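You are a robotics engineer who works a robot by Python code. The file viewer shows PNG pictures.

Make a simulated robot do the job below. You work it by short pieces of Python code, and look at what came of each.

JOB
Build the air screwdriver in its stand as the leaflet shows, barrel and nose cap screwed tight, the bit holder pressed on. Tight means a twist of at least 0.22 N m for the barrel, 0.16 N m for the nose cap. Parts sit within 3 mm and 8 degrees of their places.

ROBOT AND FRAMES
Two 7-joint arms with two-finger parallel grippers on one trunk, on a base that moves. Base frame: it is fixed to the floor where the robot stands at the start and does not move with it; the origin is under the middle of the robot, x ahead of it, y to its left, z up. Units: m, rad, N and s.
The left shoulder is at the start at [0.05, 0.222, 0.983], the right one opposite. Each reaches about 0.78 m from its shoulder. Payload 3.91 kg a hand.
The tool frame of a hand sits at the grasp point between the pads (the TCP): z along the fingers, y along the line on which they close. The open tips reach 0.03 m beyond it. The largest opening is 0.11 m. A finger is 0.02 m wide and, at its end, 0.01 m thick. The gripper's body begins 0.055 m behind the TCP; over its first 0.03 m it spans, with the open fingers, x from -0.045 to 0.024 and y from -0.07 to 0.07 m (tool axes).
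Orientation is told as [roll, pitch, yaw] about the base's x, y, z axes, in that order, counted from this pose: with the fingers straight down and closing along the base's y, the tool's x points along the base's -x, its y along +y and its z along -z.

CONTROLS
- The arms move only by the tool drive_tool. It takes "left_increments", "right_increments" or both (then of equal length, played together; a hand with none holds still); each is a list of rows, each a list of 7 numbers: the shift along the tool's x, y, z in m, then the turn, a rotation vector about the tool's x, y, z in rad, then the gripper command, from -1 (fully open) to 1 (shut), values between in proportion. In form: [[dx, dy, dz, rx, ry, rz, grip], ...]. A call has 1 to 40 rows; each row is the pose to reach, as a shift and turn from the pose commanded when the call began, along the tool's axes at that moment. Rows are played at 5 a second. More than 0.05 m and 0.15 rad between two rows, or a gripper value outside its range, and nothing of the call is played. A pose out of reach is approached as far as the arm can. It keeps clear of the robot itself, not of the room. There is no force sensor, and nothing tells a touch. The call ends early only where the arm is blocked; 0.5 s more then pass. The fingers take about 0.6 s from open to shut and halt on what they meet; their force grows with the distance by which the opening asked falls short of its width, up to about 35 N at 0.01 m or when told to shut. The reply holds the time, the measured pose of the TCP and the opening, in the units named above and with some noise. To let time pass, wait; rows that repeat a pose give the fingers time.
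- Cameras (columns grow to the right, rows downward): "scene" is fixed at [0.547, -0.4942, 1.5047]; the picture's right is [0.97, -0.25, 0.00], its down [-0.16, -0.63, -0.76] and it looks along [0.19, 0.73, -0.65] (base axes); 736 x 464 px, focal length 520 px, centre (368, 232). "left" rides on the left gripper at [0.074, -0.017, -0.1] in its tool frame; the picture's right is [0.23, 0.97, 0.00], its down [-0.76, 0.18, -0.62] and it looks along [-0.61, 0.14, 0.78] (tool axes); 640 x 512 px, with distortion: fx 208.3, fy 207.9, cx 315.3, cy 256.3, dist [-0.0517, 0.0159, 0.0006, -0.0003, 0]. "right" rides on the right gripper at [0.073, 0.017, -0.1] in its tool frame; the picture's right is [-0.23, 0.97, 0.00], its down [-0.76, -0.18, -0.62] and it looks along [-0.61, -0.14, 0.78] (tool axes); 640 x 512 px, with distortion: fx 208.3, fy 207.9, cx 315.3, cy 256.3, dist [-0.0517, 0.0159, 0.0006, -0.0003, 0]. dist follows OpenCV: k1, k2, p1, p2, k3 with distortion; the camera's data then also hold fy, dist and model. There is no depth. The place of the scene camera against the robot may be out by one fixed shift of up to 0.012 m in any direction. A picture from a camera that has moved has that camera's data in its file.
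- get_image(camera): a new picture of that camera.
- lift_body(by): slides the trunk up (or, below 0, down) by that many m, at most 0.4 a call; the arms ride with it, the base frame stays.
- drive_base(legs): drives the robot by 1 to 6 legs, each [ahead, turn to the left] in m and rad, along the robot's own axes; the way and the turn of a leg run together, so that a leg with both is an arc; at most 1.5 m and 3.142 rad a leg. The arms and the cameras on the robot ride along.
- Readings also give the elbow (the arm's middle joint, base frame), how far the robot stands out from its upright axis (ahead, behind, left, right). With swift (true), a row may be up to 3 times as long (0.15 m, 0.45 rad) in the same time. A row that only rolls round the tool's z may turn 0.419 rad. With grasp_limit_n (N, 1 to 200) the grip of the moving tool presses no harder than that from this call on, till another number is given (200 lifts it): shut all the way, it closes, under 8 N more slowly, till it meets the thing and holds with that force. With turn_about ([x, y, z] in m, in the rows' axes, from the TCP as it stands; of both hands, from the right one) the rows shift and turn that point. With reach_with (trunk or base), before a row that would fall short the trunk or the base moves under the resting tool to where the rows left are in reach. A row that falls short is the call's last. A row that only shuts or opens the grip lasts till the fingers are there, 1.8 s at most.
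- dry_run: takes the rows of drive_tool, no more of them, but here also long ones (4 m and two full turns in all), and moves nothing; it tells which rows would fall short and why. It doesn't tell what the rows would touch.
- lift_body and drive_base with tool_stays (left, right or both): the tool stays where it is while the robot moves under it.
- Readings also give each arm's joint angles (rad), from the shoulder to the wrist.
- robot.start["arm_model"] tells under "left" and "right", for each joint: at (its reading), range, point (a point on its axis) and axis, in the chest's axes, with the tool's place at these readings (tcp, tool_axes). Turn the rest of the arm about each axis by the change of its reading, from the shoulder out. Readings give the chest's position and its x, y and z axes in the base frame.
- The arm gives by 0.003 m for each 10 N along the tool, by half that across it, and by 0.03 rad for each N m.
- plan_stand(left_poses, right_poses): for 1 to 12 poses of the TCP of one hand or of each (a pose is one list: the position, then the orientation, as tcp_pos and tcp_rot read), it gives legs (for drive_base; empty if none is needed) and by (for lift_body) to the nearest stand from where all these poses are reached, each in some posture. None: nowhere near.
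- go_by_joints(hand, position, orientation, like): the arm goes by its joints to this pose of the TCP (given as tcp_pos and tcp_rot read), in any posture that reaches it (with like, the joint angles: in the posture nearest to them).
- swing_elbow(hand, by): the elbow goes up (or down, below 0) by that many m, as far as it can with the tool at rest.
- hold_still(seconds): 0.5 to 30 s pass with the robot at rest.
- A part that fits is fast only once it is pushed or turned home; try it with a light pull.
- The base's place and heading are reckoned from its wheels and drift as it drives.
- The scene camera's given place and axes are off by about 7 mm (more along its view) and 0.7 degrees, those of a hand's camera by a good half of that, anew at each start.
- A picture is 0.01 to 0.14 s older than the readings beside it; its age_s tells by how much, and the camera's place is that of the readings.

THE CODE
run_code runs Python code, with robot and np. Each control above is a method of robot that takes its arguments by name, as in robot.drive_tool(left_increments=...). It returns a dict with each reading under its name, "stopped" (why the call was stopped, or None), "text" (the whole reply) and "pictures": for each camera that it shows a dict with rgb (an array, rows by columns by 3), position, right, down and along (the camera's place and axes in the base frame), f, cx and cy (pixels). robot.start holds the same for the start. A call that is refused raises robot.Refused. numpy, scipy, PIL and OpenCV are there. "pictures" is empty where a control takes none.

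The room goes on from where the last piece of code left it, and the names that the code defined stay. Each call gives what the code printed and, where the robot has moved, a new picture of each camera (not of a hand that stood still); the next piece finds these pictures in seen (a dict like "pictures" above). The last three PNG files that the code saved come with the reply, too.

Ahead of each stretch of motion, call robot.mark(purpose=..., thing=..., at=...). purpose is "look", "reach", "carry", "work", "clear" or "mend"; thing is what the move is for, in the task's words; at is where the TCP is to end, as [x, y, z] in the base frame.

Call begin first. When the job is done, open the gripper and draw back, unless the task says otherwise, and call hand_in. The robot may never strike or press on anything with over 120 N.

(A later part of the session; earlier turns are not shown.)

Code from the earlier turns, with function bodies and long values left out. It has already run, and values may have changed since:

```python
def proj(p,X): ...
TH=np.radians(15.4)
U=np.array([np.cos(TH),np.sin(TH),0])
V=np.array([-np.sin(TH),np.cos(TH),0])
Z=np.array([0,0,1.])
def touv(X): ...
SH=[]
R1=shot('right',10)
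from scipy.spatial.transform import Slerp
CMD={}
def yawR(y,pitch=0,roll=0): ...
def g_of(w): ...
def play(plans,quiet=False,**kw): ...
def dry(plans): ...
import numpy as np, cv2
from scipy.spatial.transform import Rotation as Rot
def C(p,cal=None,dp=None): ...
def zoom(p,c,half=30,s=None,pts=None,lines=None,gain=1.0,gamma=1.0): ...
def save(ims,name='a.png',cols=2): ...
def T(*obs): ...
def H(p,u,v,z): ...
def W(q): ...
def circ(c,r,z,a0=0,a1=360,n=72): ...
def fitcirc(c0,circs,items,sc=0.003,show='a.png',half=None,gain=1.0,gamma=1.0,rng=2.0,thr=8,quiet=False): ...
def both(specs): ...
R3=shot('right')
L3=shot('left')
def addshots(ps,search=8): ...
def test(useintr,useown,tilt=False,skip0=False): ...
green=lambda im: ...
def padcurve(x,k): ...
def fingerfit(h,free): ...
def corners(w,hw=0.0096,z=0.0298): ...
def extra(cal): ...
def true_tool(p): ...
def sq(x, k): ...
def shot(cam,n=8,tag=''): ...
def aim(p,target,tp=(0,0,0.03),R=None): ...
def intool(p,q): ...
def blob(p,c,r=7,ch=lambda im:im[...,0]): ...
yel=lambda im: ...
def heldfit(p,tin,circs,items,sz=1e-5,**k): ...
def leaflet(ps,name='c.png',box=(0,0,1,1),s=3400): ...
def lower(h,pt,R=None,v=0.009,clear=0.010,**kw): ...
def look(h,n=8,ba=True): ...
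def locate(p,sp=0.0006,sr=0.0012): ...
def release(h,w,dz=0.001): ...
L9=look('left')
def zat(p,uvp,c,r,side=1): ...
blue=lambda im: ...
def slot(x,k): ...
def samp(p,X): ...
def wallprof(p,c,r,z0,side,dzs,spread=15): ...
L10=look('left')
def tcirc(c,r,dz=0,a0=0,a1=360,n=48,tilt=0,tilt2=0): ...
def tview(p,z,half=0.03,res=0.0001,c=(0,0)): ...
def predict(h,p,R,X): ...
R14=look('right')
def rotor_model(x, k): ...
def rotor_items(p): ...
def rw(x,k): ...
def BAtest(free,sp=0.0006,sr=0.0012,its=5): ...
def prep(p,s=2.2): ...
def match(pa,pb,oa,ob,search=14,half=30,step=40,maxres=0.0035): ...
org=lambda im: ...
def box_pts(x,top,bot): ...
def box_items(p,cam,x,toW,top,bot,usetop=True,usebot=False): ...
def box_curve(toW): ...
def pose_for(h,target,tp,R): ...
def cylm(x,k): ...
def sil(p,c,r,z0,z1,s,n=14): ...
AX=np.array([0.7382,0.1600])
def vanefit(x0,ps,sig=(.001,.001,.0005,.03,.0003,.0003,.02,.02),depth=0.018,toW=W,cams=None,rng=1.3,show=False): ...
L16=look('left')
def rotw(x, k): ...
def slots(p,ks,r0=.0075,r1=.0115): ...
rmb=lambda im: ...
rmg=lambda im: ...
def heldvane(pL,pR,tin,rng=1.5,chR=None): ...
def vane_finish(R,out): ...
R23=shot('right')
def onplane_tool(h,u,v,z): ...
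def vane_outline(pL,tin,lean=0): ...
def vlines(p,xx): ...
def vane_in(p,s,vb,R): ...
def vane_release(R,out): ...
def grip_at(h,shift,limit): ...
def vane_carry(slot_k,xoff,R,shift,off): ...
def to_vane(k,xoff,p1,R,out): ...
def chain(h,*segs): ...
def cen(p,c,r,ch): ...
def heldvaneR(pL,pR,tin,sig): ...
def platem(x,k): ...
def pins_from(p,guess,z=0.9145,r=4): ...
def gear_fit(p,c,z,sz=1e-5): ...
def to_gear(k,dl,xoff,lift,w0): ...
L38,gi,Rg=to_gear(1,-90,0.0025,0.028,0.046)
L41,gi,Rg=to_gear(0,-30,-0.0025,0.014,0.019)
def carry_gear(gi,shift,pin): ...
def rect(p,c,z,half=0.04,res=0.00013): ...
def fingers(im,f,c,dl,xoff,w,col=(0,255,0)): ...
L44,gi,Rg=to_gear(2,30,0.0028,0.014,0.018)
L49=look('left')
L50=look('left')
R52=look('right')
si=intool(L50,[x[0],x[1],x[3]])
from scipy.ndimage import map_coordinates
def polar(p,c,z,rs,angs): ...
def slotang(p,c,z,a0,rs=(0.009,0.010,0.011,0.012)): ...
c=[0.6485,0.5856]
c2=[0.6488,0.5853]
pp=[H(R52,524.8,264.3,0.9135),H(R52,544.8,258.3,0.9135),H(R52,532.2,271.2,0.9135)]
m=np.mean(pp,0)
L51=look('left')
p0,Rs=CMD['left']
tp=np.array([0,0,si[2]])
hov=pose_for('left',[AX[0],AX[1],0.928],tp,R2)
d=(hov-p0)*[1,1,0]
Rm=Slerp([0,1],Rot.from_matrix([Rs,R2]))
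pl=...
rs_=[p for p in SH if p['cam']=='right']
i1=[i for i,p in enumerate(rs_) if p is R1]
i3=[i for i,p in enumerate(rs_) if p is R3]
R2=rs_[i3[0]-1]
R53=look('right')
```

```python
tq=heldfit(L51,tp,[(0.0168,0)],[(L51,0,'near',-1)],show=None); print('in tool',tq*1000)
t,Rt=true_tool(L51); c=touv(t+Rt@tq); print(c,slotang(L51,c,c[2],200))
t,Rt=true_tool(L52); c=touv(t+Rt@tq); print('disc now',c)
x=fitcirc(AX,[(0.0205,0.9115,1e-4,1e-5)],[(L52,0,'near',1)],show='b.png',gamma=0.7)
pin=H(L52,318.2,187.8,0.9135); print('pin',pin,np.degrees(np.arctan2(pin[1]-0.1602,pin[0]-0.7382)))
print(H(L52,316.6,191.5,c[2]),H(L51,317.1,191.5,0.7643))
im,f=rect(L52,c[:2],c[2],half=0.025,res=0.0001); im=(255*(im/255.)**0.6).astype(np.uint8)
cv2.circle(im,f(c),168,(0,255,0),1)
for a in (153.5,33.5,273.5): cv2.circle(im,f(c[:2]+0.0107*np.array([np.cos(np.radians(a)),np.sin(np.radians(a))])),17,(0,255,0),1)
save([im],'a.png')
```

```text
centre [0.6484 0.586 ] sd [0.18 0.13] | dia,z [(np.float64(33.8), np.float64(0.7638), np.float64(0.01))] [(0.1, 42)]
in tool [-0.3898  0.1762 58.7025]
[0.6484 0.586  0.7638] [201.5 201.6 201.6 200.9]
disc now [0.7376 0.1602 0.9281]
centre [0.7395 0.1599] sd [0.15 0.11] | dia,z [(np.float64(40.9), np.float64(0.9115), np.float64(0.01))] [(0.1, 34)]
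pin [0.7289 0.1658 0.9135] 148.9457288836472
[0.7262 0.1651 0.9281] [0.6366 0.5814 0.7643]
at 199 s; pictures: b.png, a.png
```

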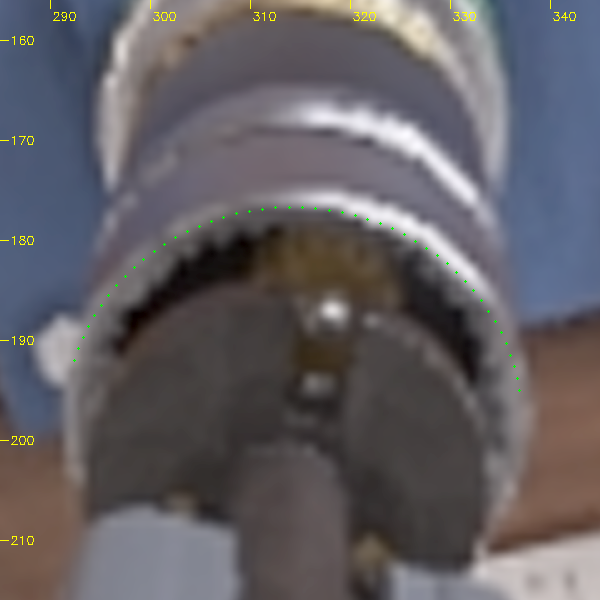

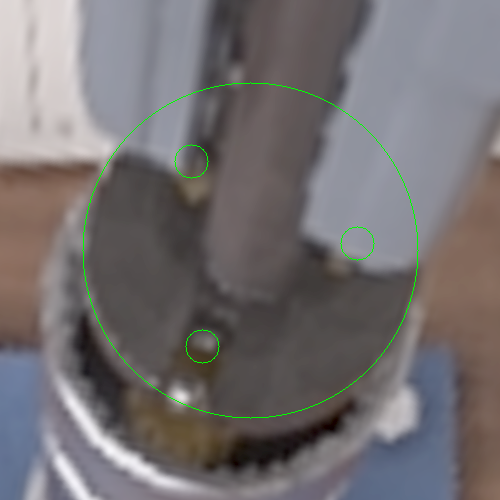

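```python
Rsp2=yawR(TH+np.radians(-29.0))
tp=np.array([-0.0003,0.0001,si[2]])
pt=aim(L52,[0.7384,0.1605,0.9152],tp,R=Rsp2)
print((touv(pt-CMD['left'][0])*1000))
robot.mark(purpose='carry',thing='spindle',at=pt.tolist())
r=lower('left',pt,R=Rsp2,v=0.004,clear=0.007)
L53=look('left'); R54=look('right')
t,Rt=true_tool(L53); print('disc top at',touv(t+Rt@tp))
save([zoom(L53,(315,205),half=30,gamma=0.7),zoom(R54,(535,265),half=30,gamma=0.8)],'a.png')
```

```text
[  0.926    0.3839 -12.9304]
left t 200.4 tcp [0.6682 0.3523 0.975 ] uv [0.7378 0.1622 0.975 ] rpy [-0.004, 0.0, -0.24] w 0.0091 q [ 1.69  0.28 -1.5   1.6   1.7  -1.67  0.82] stopped None ('meas-cmd mm', array([-1.1,  0.2,  1.2]))
left true [0.7384 0.1613 0.9744] [-0.0032 -0.0003 -0.2395] true-cmd [-0.3 -0.4  0.6]
right true [ 0.7051 -0.0807  0.9753] [-0.0013 -0.0024  0.6184] true-cmd [ 0.1 -0.7  0.3]
disc top at [0.7386 0.1611 0.9157]
at 200 s; pictures: scene, left, a.png
```

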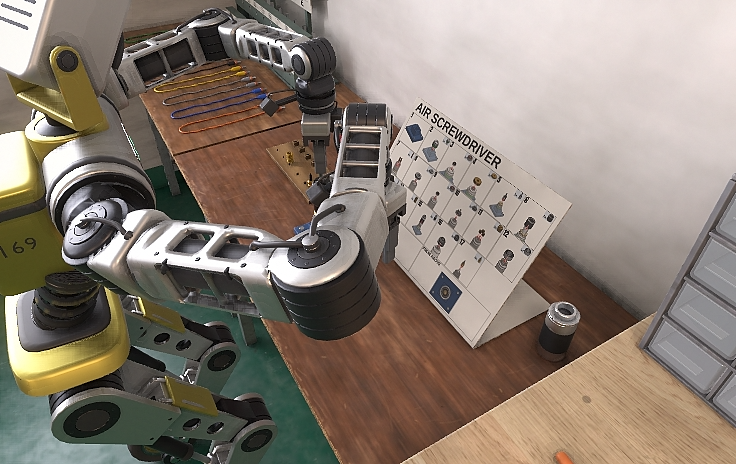

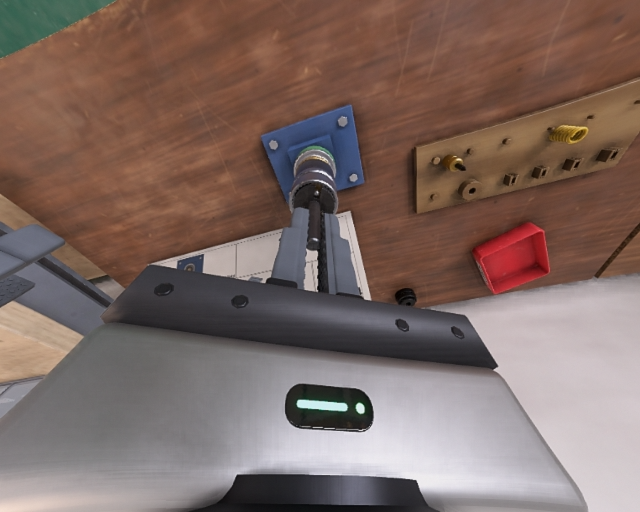

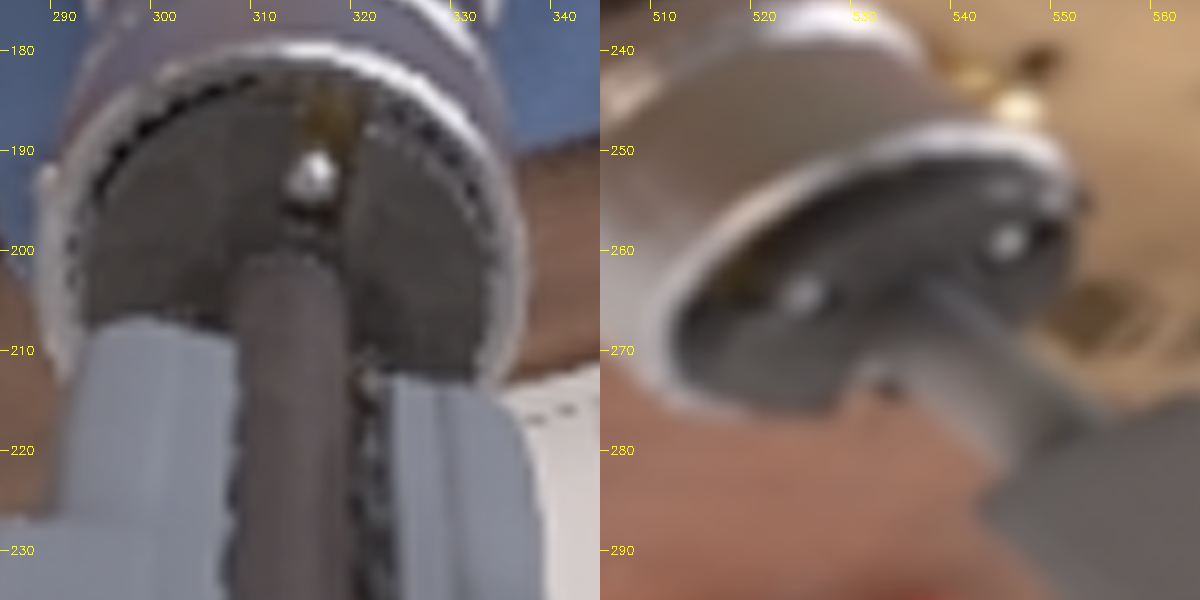

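```python
ims=[]
for n in ['L38','L41','L44','L52']:
    p=globals()[n]; c=proj(C(p),W([0.787,0.472,0.785])[None])[0]; print(n,c)
    ims.append(zoom(p,c,half=60 if n=='L41' else 37 if n=='L38' else 25,gamma=0.8))
save(ims,'a.png',cols=2)
```

```text
L38 [362.9062  74.2065]
L41 [569.3028 101.3869]
L44 [390.8001 251.4156]
L52 [551.0273 146.6322]
at 200 s; pictures: a.png
```

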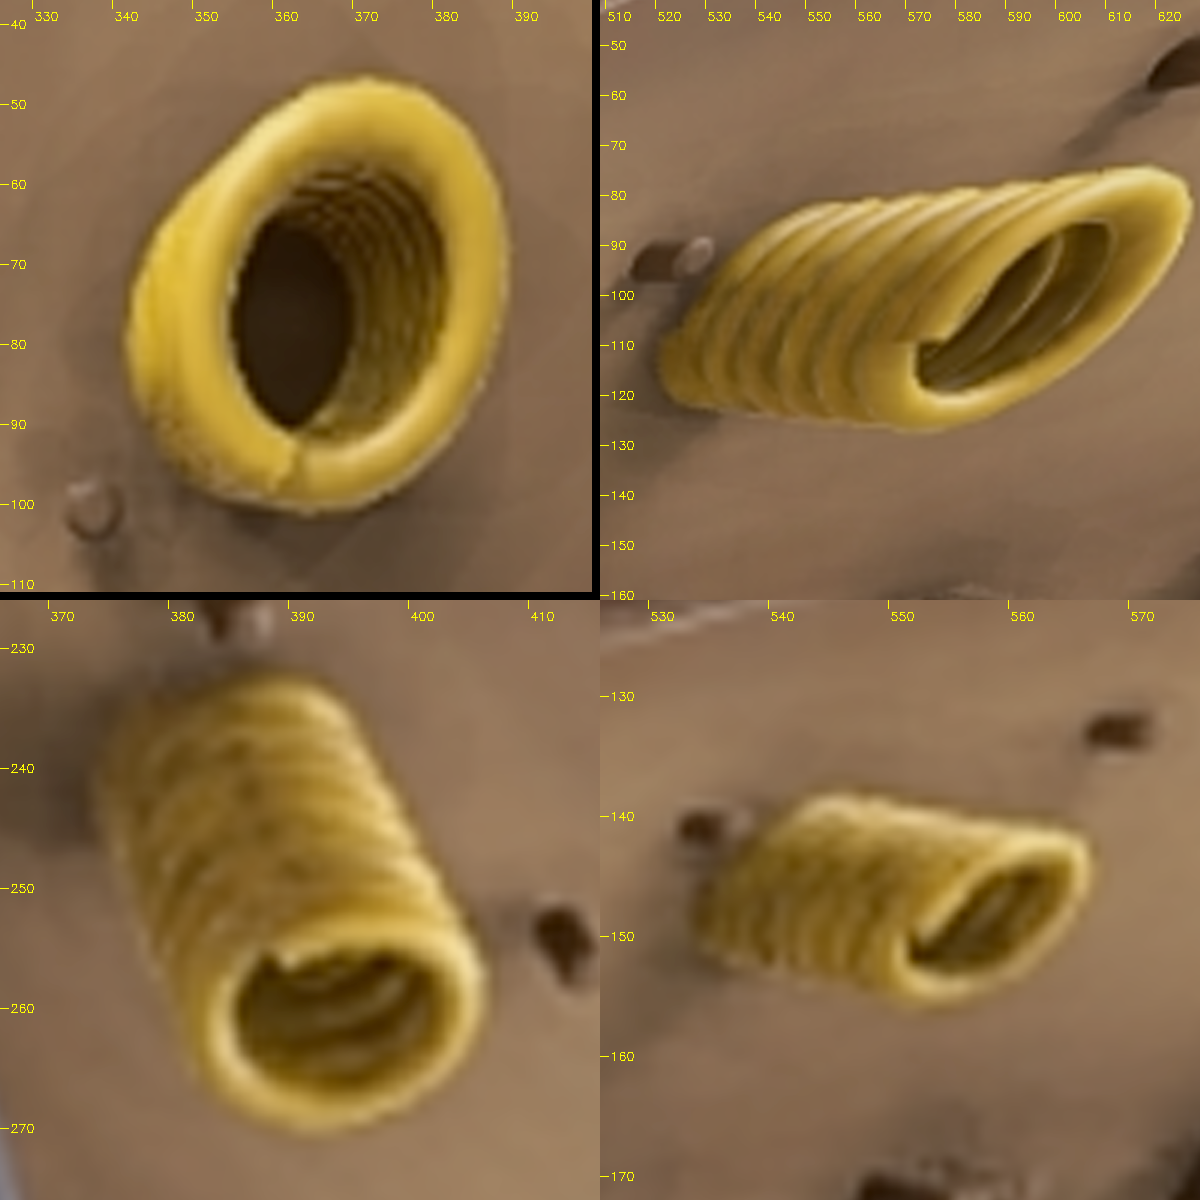

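```python
st=T((L38,368,75),(L41,592.5,102),(L44,394,260.5),(L52,557.3,148.5)); print(st)
sp=st[0]
ims=[]
for p in (L38,L44):
    im,f=rect(p,sp,sp[2],half=0.035,res=0.000117); cv2.circle(im,f(sp),int(0.0088/0.000117),(0,255,0),1); cv2.circle(im,f(sp),int(0.0058/0.000117),(0,255,0),1); fingers(im,f,sp,-29,0,0.03); ims.append(im)
save(ims,'a.png')
```

```text
(array([0.7874, 0.4713, 0.7953]), [0.0002, 0.0002, 0.0002, 0.0003])
at 200 s; pictures: a.png
```

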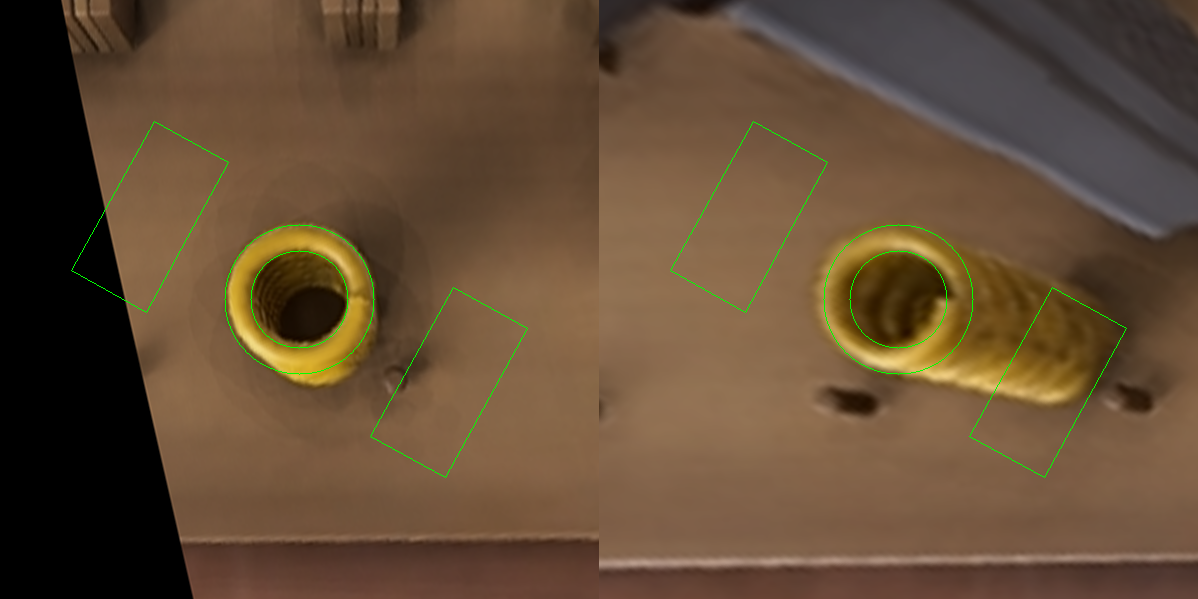

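```python
p0,Rp=CMD['left']
robot.mark(purpose='clear',thing='spindle',at=(p0+[0,0,0.033]).tolist())
play({'left':[(p0+[0,0,0.0002],Rp,g_of(0.022)),(p0+[0,0,0.001],Rp,g_of(0.03))]},quiet=True)
pv=pose_for('left',[sp[0],sp[1],0.781],[0,0,0.03],Rp)+W([0.0003,0.0003,0])
robot.mark(purpose='reach',thing='spring',at=pv.tolist())
d=(pv-p0)*[1,1,0]
pl=chain('left',dict(wps=[(p0+[0,0,0.032],Rp)],vmax=0.018,ease=False),dict(wps=[(p0+[0,0,0.04]+0.12*d,Rp),(np.r_[(p0+0.6*d)[:2],0.975],Rp),(pv+[0,0,0.075]-0.05*d,Rp),(pv+[0,0,0.028],Rp)],vmax=0.042),dict(wps=[(pv,Rp)],vmax=0.013))
print(dry({'left':pl}))
play({'left':pl})
L54=look('left'); R55=look('right')
spi=intool(L54,sp); print(spi*1000)
im,f=rect(L54,sp,sp[2],half=0.03,res=0.0001); cv2.circle(im,f(sp),88,(0,255,0),1); cv2.circle(im,f(sp),57,(0,255,0),1)
save([zoom(L54,(315,225),half=30,gamma=0.8),im,zoom(R55,(540,270),half=50,gamma=0.8)],'a.png',cols=3)
```

```text
every row is in reach
left t 205.6 tcp [0.6333 0.6646 0.8107] uv [0.7871 0.4726 0.8107] rpy [-0.004, 0.0, -0.24] w 0.0302 q [ 1.36  0.97 -1.59  1.54  1.46 -1.38  0.06] stopped None ('meas-cmd mm', array([-0.2, -0.4, -0.3]))
left true [0.7868 0.4711 0.8115] [-0.0028  0.001  -0.2395] true-cmd [-0.5 -1.8  0.5]
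right true [ 0.7051 -0.0807  0.9753] [-0.0014 -0.0024  0.6185] true-cmd [ 0.1 -0.7  0.3]
[-0.4491  0.5116 16.1509]
at 206 s; pictures: scene, left, a.png
```

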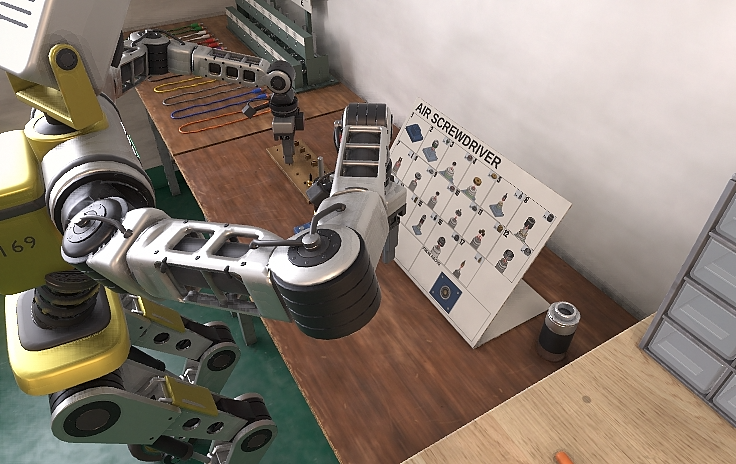

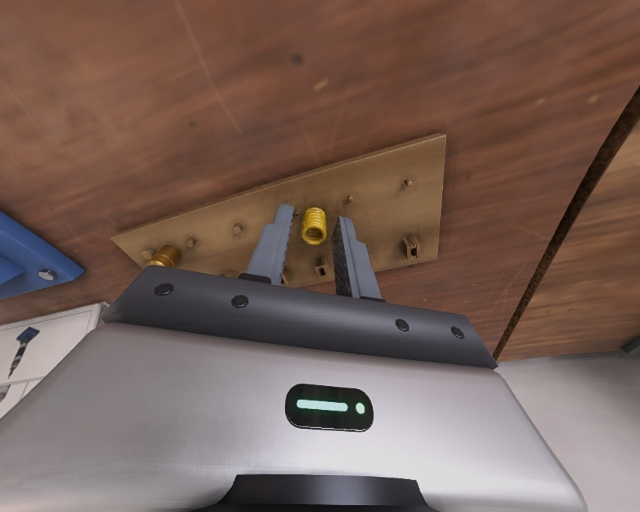

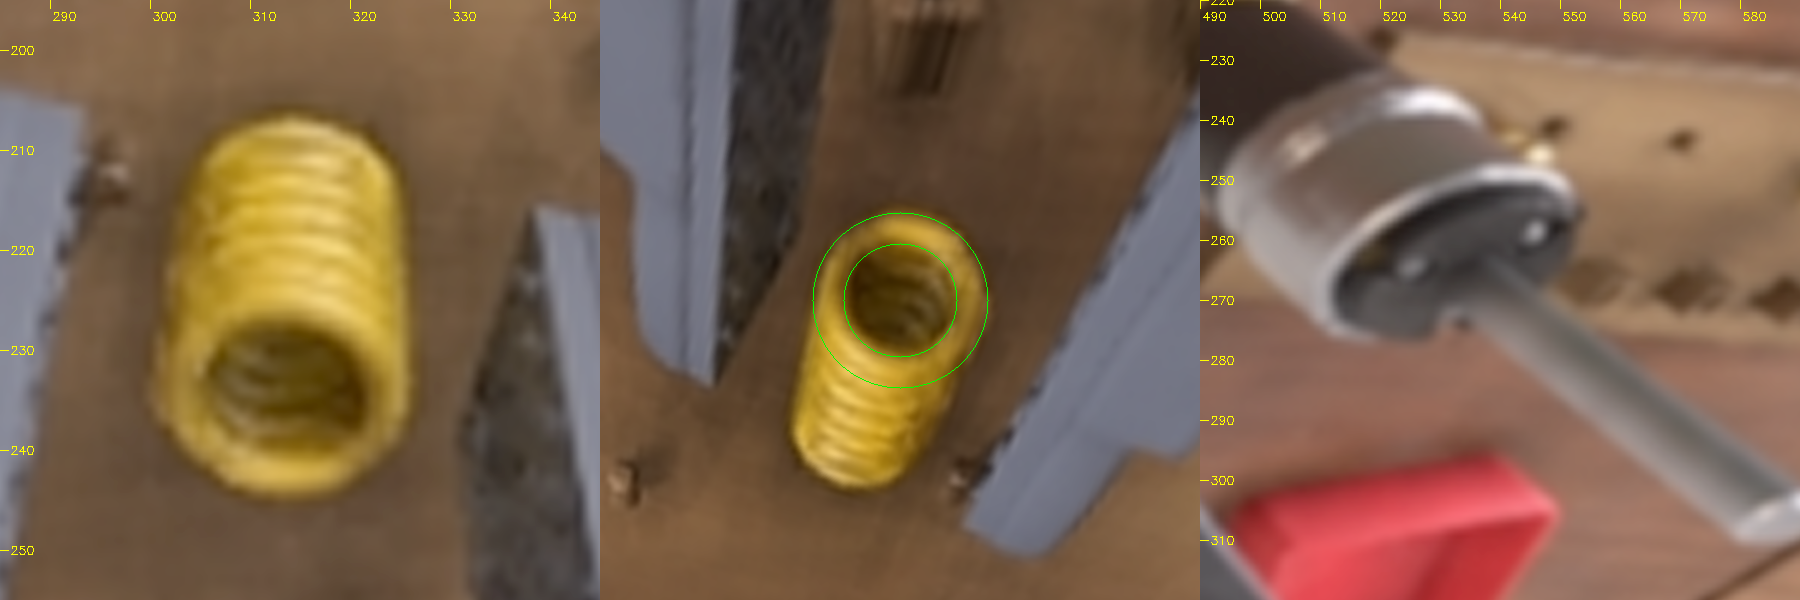

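```python
robot.mark(purpose='reach',thing='spring',at=CMD['left'][0].tolist())
r=grip_at('left',[-0.0002,0.0005,0],10)
p0,Rp=CMD['left']; tp=np.array([-0.0003,0,0.0425])
hov=pose_for('left',[0.7385,0.1605,0.979],tp,Rp)+W([0.0006,-0.0003,0])
robot.mark(purpose='carry',thing='spring',at=(hov-[0,0,0.063]).tolist())
d=(hov-p0)*[1,1,0]
pl=chain('left',dict(wps=[(p0+[0,0,0.010],Rp)],vmax=0.012,ease=False),dict(wps=[(p0+[0,0,0.10]+0.08*d,Rp),(np.r_[(p0+0.55*d)[:2],hov[2]+0.008],Rp),(hov+[0,0,0.012]-0.08*d,Rp),(hov,Rp)],vmax=0.04))
r=play({'left':pl})
L55=look('left'); R56=look('right')
t,Rt=true_tool(L55); print('spring bottom at',touv(t+Rt@tp))
print('shaft top',zat(R55,586.5,305.5,[0.7385,0.1605]) if False else H(R55,586.5,306,0.970))
save([zoom(L55,(315,210),half=40,gamma=0.8),zoom(R56,(580,300),half=50,gamma=0.8)],'a.png')
```

```text
left t 207.1 tcp [0.6331 0.6657 0.8107] uv [0.7871 0.4737 0.8107] rpy [-0.004, 0.002, -0.24] w 0.0167 q [ 1.36  0.97 -1.59  1.54  1.46 -1.38  0.05] stopped None ('meas-cmd mm', array([-0.7,  0.3, -0.3]))
left t 210.5 tcp [0.6701 0.3529 1.0221] uv [0.7398 0.1623 1.0221] rpy [-0.002, 0.002, -0.24] w 0.0163 q [ 1.77  0.26 -1.45  1.55  1.76 -1.74  0.8 ] stopped None ('meas-cmd mm', array([1.1, 1. , 0.6]))
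left true [0.7391 0.1611 1.0216] [-0.0012  0.0002 -0.2386] true-cmd [ 0.7 -0.6  0.1]
right true [ 0.7052 -0.0806  0.9752] [-0.0016 -0.0023  0.6187] true-cmd [ 0.2 -0.6  0.2]
spring bottom at [0.7394 0.1609 0.9791]
shaft top [0.738 0.161 0.97 ]
at 211 s; pictures: scene, left, a.png
```

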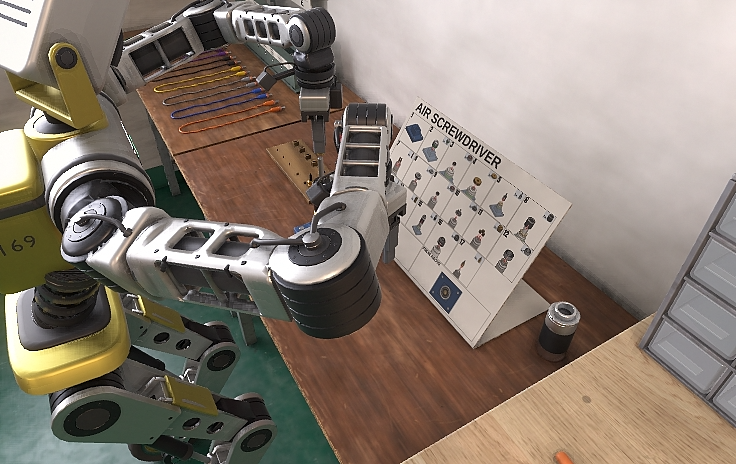

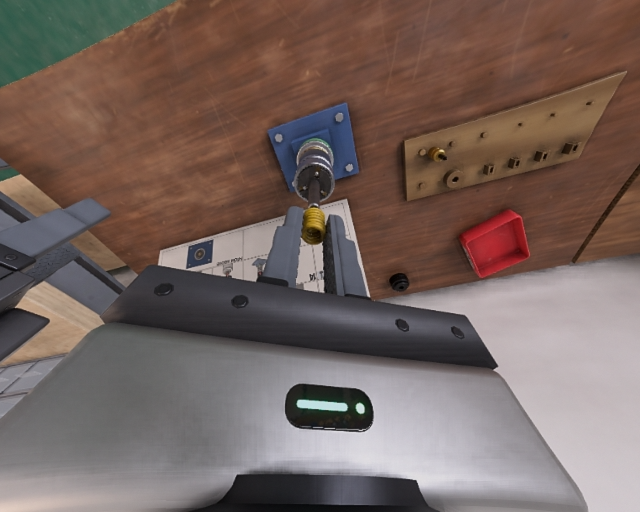

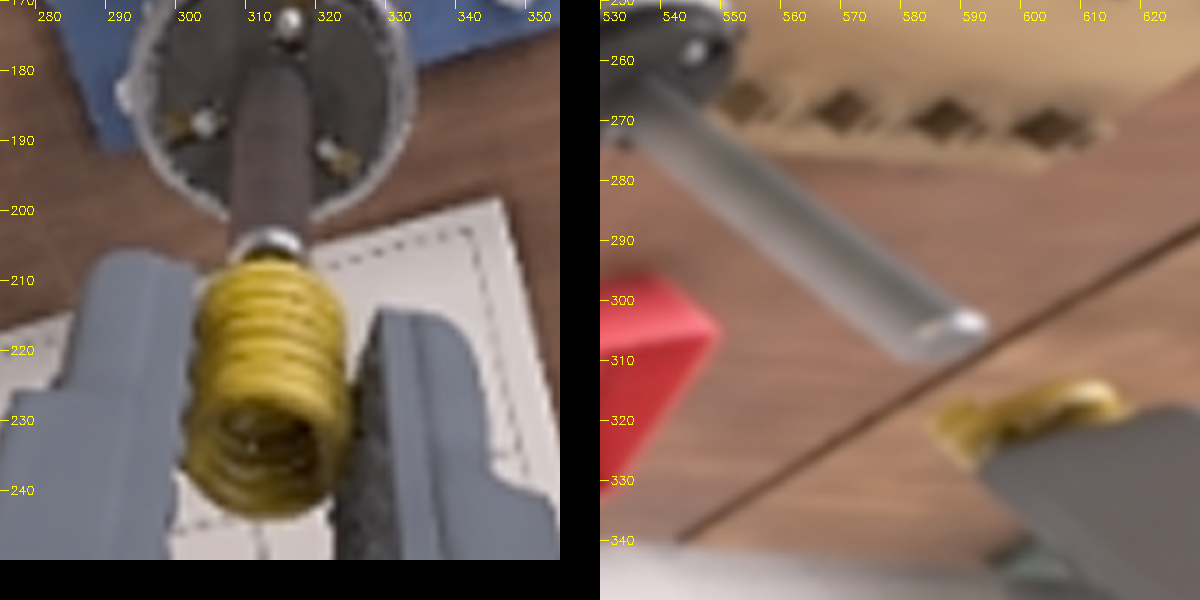

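```python
stp=T((L55,313.3,207.8),(R56,587,306.5)); print(stp, H(L55,313.3,207.8,0.9698))
pt=aim(L55,[0.7383,0.1607,0.9160],tp)
print((touv(pt-CMD['left'][0])*1000))
robot.mark(purpose='carry',thing='spring',at=pt.tolist())
p0,Rp=CMD['left']
pl=chain('left',dict(wps=[(np.r_[pt[:2],p0[2]-0.005],Rp),(np.r_[pt[:2],p0[2]-0.016],Rp)],vmax=0.0045,ease=False),dict(wps=[(pt,Rp)],vmax=0.008))
r=play({'left':pl})
L56=look('left'); R57=look('right')
t,Rt=true_tool(L56); print('spring bottom at',touv(t+Rt@tp))
save([zoom(L56,(315,230),half=50,gamma=0.8),zoom(R57,(545,275),half=50,gamma=0.8)],'a.png')
```

```text
(array([0.738 , 0.1611, 0.9703]), [0.0002, 0.0002]) [0.738  0.161  0.9698]
[ -1.0611  -0.1757 -63.1329]
left t 213.2 tcp [0.6692 0.3505 0.958 ] uv [0.7383 0.1602 0.958 ] rpy [-0.004, 0.002, -0.24] w 0.0163 q [ 1.66  0.28 -1.52  1.62  1.66 -1.64  0.83] stopped None ('meas-cmd mm', array([ 1.2, -1. , -0.4]))
left true [0.7376 0.1605 0.9582] [-0.0029  0.     -0.2397] true-cmd [ 0.2 -1.  -0.2]
right true [ 0.7051 -0.0807  0.9753] [-0.0013 -0.0022  0.6185] true-cmd [ 0.1 -0.7  0.3]
spring bottom at [0.7378 0.1602 0.9157]
at 213 s; pictures: scene, left, a.png
```

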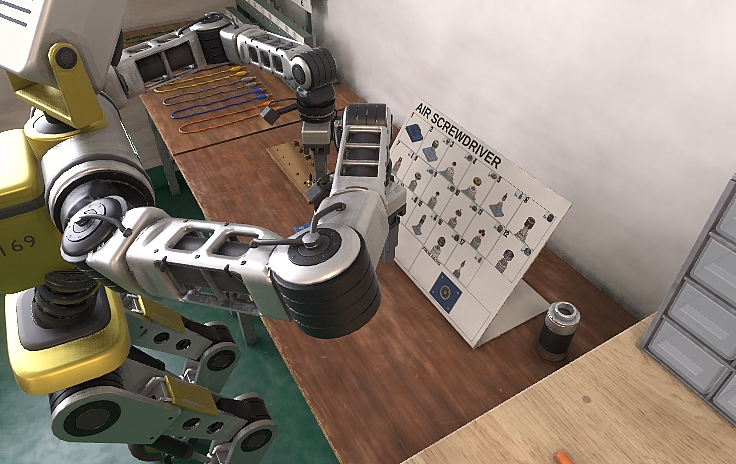

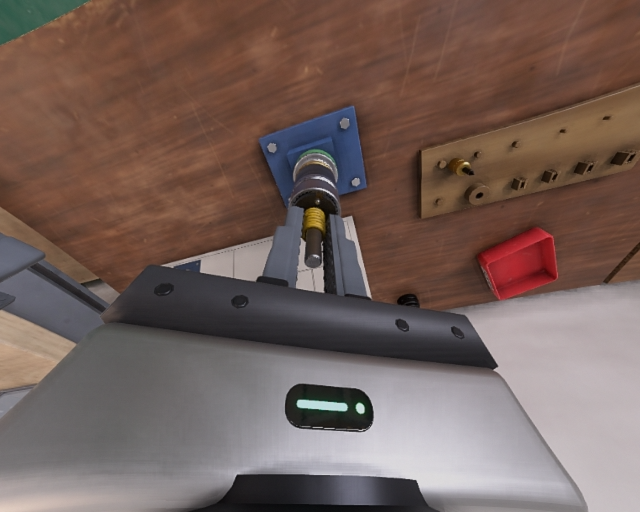

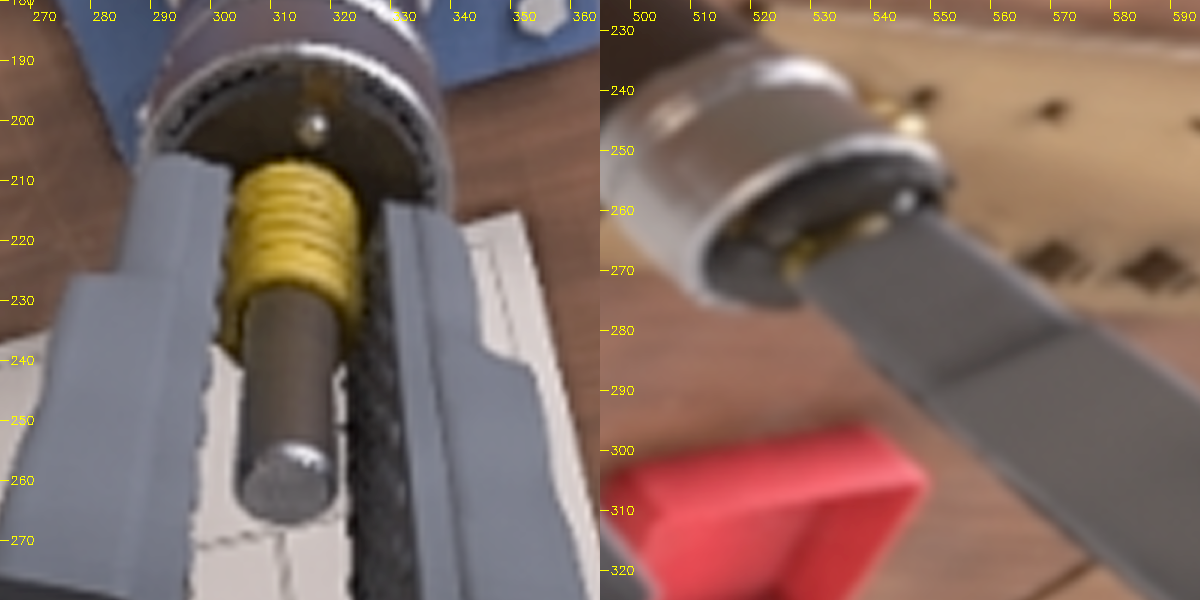

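```python
def vis(q,lim=None,cams=('left','right','scene')):
    out=[]
    names={id(v):k for k,v in globals().items() if isinstance(v,dict) and 'rgb' in v and k[0] in 'LRS' and k[1:].isdigit()}
    for p in SH:
        if p['cam'] not in cams: continue
        c=C(p); X=W(q); dz=(X-c['position'])@c['along']
        if dz<=0.02: continue
        px=proj(c,X[None])[0]; h,w=p['rgb'].shape[:2]
        d=np.linalg.norm(X-c['position'])
        if 0<px[0]<w and 0<px[1]<(h if p['cam']=='scene' else 340) and dz/d>0.45: out.append((round(d/c['f']*1000,2),names.get(id(p)),px.round(0)))
    return sorted(out,key=lambda a:a[0])
vb=vis([0.95,-0.306,0.81]); print(vb[:14])
vc=vis([1.083,0.277,0.775]); print(vc[:20])
for h in ('left','right'):
    for j in robot.start['arm_model'][h]['joints'] if 'joints' in robot.start['arm_model'][h] else []: print(h,j)
print(robot.start['arm_model']['right'])
```

```text
[(np.float64(1.81), 'S1', array([561., 337.])), (np.float64(1.81), 'S0', array([561., 337.])), (np.float64(1.81), 'S2', array([561., 337.])), (np.float64(1.81), 'S3', array([561., 337.])), (np.float64(1.81), 'S4', array([561., 337.])), (np.float64(1.81), 'S5', array([561., 337.])), (np.float64(1.81), 'S6', array([561., 337.])), (np.float64(1.81), 'S7', array([561., 337.])), (np.float64(1.81), 'S8', array([561., 337.])), (np.float64(1.81), 'S9', array([561., 337.])), (np.float64(1.81), 'S10', array([561., 337.])), (np.float64(1.81), 'S11', array([561., 337.])), (np.float64(1.81), 'S12', array([561., 337.])), (np.float64(2.22), 'R23', array([183., 298.]))]
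[(np.float64(1.66), 'L10', array([487., 317.])), (np.float64(1.67), None, array([487., 317.])), (np.float64(1.74), 'L44', array([ 43., 306.])), (np.float64(1.81), 'L9', array([462., 284.])), (np.float64(1.87), 'L19', array([144., 337.])), (np.float64(1.9), 'L14', array([182., 330.])), (np.float64(1.96), 'L11', array([458., 268.])), (np.float64(2.0), 'L22', array([118., 337.])), (np.float64(2.0), 'L23', array([118., 337.])), (np.float64(2.05), 'L26', array([ 86., 329.])), (np.float64(2.06), 'L27', array([ 86., 329.])), (np.float64(2.14), 'L16', array([219., 306.])), (np.float64(2.15), 'L2', array([ 90., 227.])), (np.float64(2.17), 'L24', array([606., 158.])), (np.float64(2.19), 'L28', array([640., 127.])), (np.float64(2.21), 'L39', array([631., 123.])), (np.float64(2.23), 'L33', array([533., 256.])), (np.float64(2.25), 'L37', array([531., 253.])), (np.float64(2.31), 'L32', array([519., 244.])), (np.float64(2.31), 'L36', array([519., 245.]))]
{'at': [2.12616, 0.02688, -1.33954, 1.09921, -1.14371, 2.00992, -1.90607], 'range': [[-1.15192, 2.96706], [-0.40143, 2.56563], [-2.56563, 2.56563], [0.03491, 2.51327], [-2.86234, 2.86234], [-2.00713, 2.00713], [-3.00197, 3.00197]], 'point': [[0.05, -0.1578, 0.0], [0.05, -0.2222, 0.0], [0.1258, -0.2246, 0.0471], [0.3008, -0.2108, 0.161], [0.3443, -0.1413, 0.2077], [0.4027, 0.026, 0.291], [0.4027, 0.026, 0.236]], 'axis': [[0.0, -1.0, 0.0], [0.5272, 0.0, -0.8497], [0.8494, -0.0269, 0.527], [-0.5184, -0.2292, 0.8238], [0.298, 0.8546, 0.4253], [-0.9443, 0.3291, 0.0002], [-0.0002, 0.0002, -1.0]], 'slides': [False, False, False, False, False, False, False], 'tcp': [0.4026, 0.0261, 0.101], 'tool_axes': [[-1.0, 0.0, 0.0002], [0.0, 1.0, 0.0002], [-0.0002, 0.0002, -1.0]]}
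at 213 s; pictures: none, as the robot has not moved
```

```python
print([(n,d,px) for d,n,px in vb if n and n[0]!='S'])
S13=shot('scene',8)
G=globals()
ims=[zoom(S13,(560,332),half=40,gamma=0.8)]
for d,n,px in [a for a in vb if a[1] and a[1][0]!='S'][:5]: ims.append(zoom(G[n],px,half=40,gamma=0.8))
save(ims,'a.png',cols=3)
ims=[]
for n in ['L10','L44','L9','L39','L55','L53']:
    p=G[n]; ims.append(zoom(p,proj(C(p),W([1.083,0.277,0.775])[None])[0],half=40 if n in('L44','L39') else 25,gamma=0.55))
save(ims,'b.png',cols=3)
```

```text
[('R23', np.float64(2.22), array([183., 298.])), ('R14', np.float64(2.23), array([160., 310.])), ('R15', np.float64(2.23), array([160., 310.])), ('R16', np.float64(2.23), array([160., 310.])), ('R21', np.float64(2.23), array([182., 297.])), ('R22', np.float64(2.23), array([183., 297.])), ('R24', np.float64(2.23), array([182., 297.])), ('R25', np.float64(2.23), array([183., 297.])), ('R26', np.float64(2.23), array([182., 298.])), ('R27', np.float64(2.23), array([183., 297.])), ('R28', np.float64(2.23), array([183., 297.])), ('R29', np.float64(2.23), array([183., 297.])), ('R30', np.float64(2.23), array([183., 297.])), ('R31', np.float64(2.23), array([183., 297.])), ('R32', np.float64(2.23), array([183., 297.])), ('R8', np.float64(2.25), array([166., 338.])), ('R9', np.float64(2.25), array([167., 337.])), ('R10', np.float64(2.25), array([166., 337.])), ('R36', np.float64(2.28), array([187., 289.])), ('R37', np.float64(2.28), array([187., 289.])), ('R38', np.float64(2.28), array([187., 289.])), ('R39', np.float64(2.28), array([187., 289.])), ('R40', np.float64(2.28), array([187., 289.])), ('R41', np.float64(2.28), array([187., 289.])), ('R42', np.float64(2.28), array([187., 289.])), ('R43', np.float64(2.28), array([187., 289.])), ('R44', np.float64(2.28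), array([187., 289.])), ('R45', np.float64(2.28), array([187., 289.])), ('R46', np.float64(2.28), array([187., 289.])), ('R47', np.float64(2.28), array([187., 289.])), ('R48', np.float64(2.28), array([187., 289.])), ('R49', np.float64(2.28), array([187., 289.])), ('R50', np.float64(2.28), array([187., 289.])), ('R51', np.float64(2.28), array([187., 289.])), ('R52', np.float64(2.28), array([187., 289.])), ('R53', np.float64(2.28), array([187., 289.])), ('R54', np.float64(2.28), array([187., 289.])), ('R55', np.float64(2.28), array([187., 289.])), ('R56', np.float64(2.28), array([187., 289.])), ('R57', np.float64(2.28), array([187., 289.])), ('R35', np.float64(2.78), array([  2., 292.])), ('R18', np.float64(2.81), array([ 15., 283.])), ('R34', np.float64(2.82), array([ 22., 280.])), ('R17', np.float64(2.84), array([ 26., 279.])), ('R33', np.float64(2.85), array([ 32., 275.])), ('L56', np.float64(2.97), array([142., 327.])), ('L53', np.float64(3.0), array([146., 320.])), ('L42', np.float64(3.02), array([147., 332.])), ('L52', np.float64(3.02), array([138., 311.])), ('L55', np.float64(3.1), array([157., 304.])), ('R1', np.float64(3.64), array([181., 265.])), ('L0', np.float64(4.34), array([123., 329.]))]
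at 213 s; pictures: a.png, b.png
```

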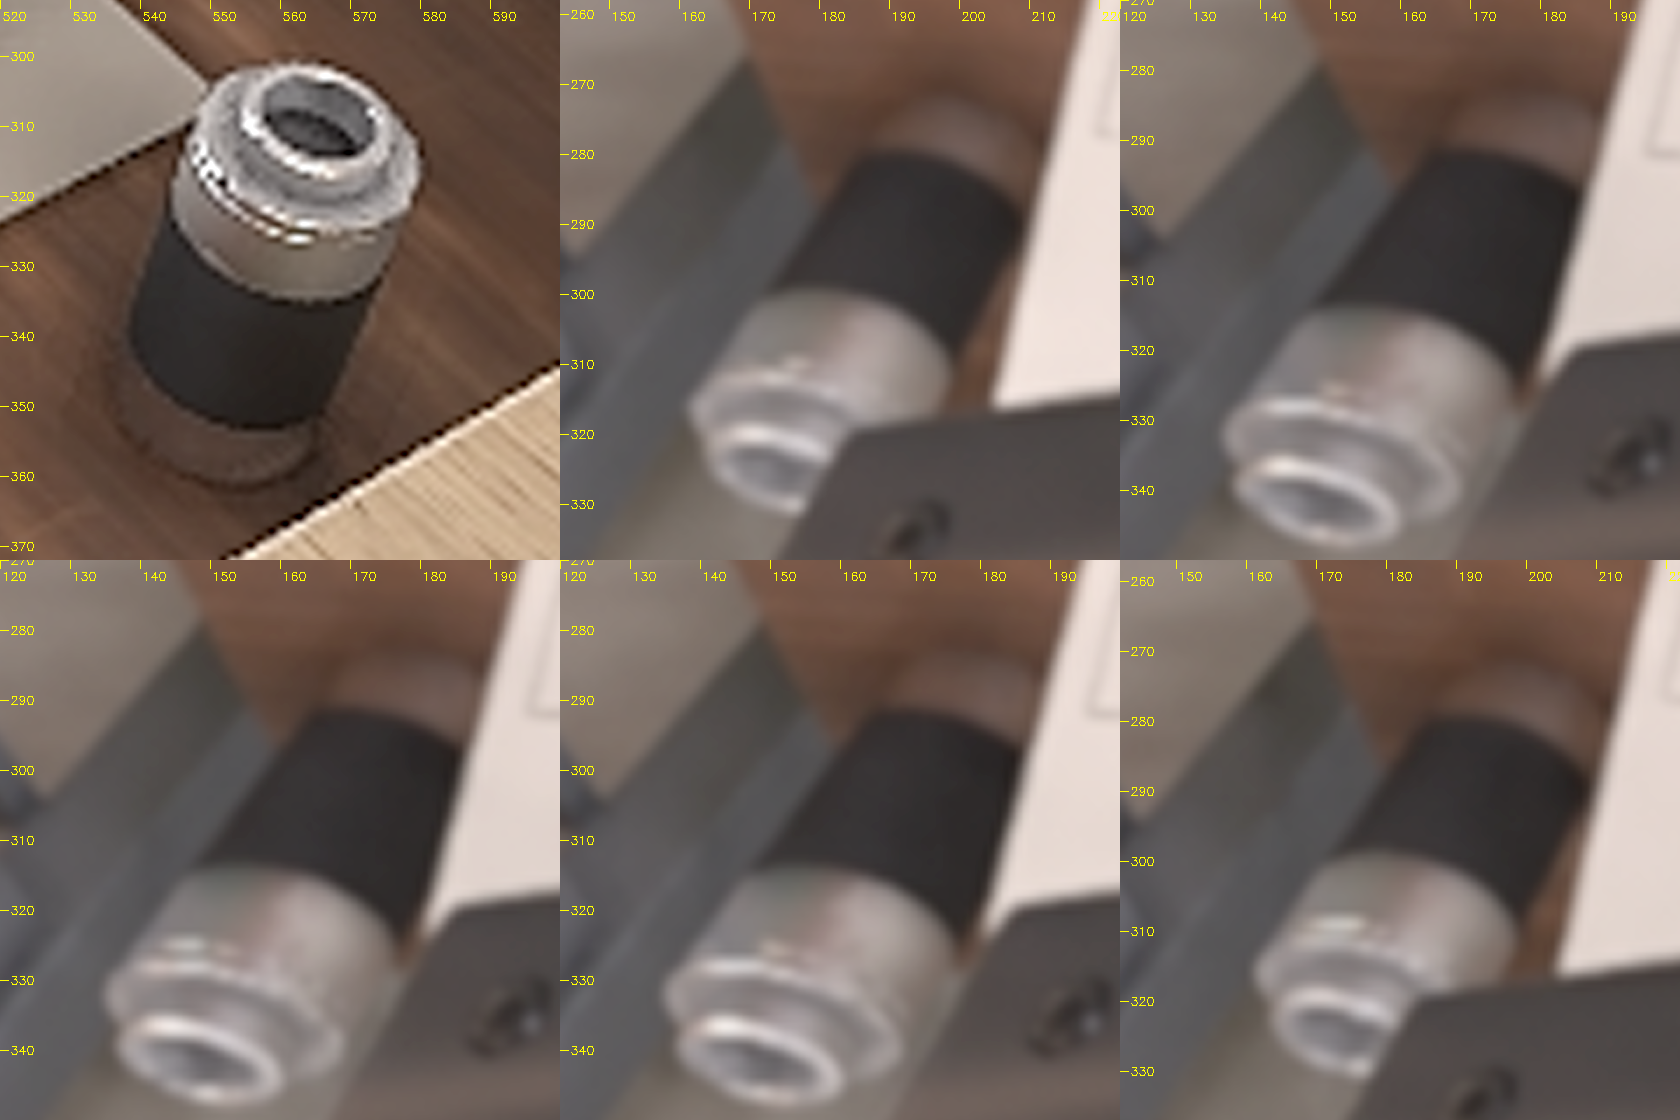

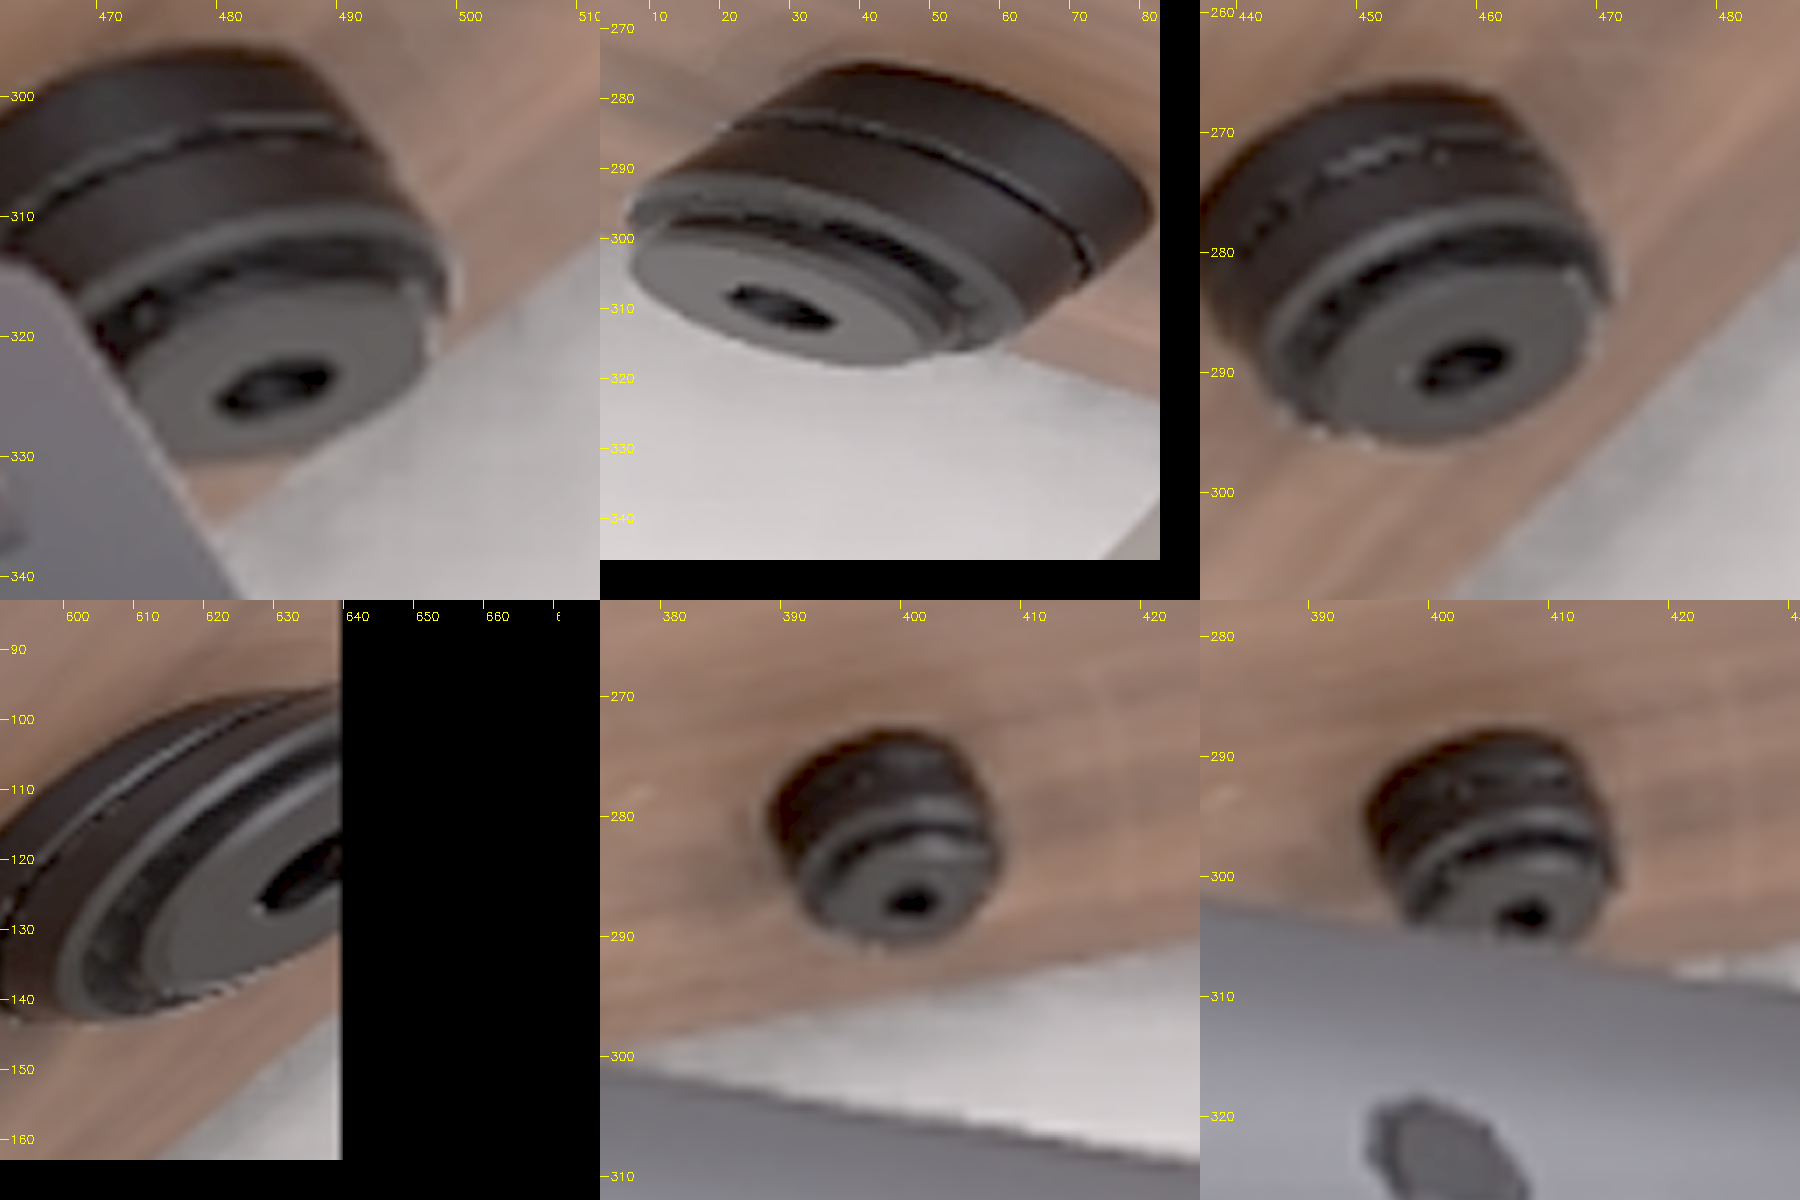

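```python
ct=T((L10,485,324.3),(L44,28.8,309.8),(L9,459,289.6),(L55,400.8,287.2)); print('cap top',ct)
bt=T((S13,565.6,308.5),(R14,148.5,342),(R23,175,325)); print('barrel top',bt)
c=ct[0]
x=fitcirc(c,[(0.016,c[2],2e-3,2e-3),(0.0195,c[2]-0.006,2e-3,3e-3),(0.0195,0.7595,2e-3,1e-4)],[(p,0,'near',-1) for p in (L44,L9,L10)]+[(p,1,'near',-1) for p in (L44,L9,L10)]+[(p,2,'near',1) for p in (L44,L9,L10)],show='b.png',gamma=0.55,thr=4)
b=bt[0]
ims=[]
for p,cc in ((S13,(560,332)),(R14,(165,315))):
    ls=[proj(C(p),circ(b,r,z)) for r,z in ((0.025,0.7595),(0.025,b[2]-0.012),(0.0165,b[2]),(0.012,b[2]))]
    ims.append(zoom(p,cc,half=40,gamma=0.7,lines=ls))
save(ims,'a.png')
```

```text
cap top (array([1.0715, 0.2758, 0.7869]), [0.0002, 0.0001, 0.0001, 0.0001])
barrel top (array([ 0.9537, -0.2932,  0.8662]), [0.001, 0.0004, 0.0013])
centre [1.0712 0.2761] sd [0.21 0.11] | dia,z [(np.float64(32.28), np.float64(0.7859), np.float64(0.17)), (np.float64(41.15), np.float64(0.7801), np.float64(0.16)), (np.float64(43.21), np.float64(0.7595), np.float64(0.09))] [(0.08, 42), (0.12, 43), (0.11, 44), (0.04, 46), (0.12, 39), (0.04, 36), (0.08, 48), (0.08, 48), (0.08, 48)]
at 213 s; pictures: b.png, a.png
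```

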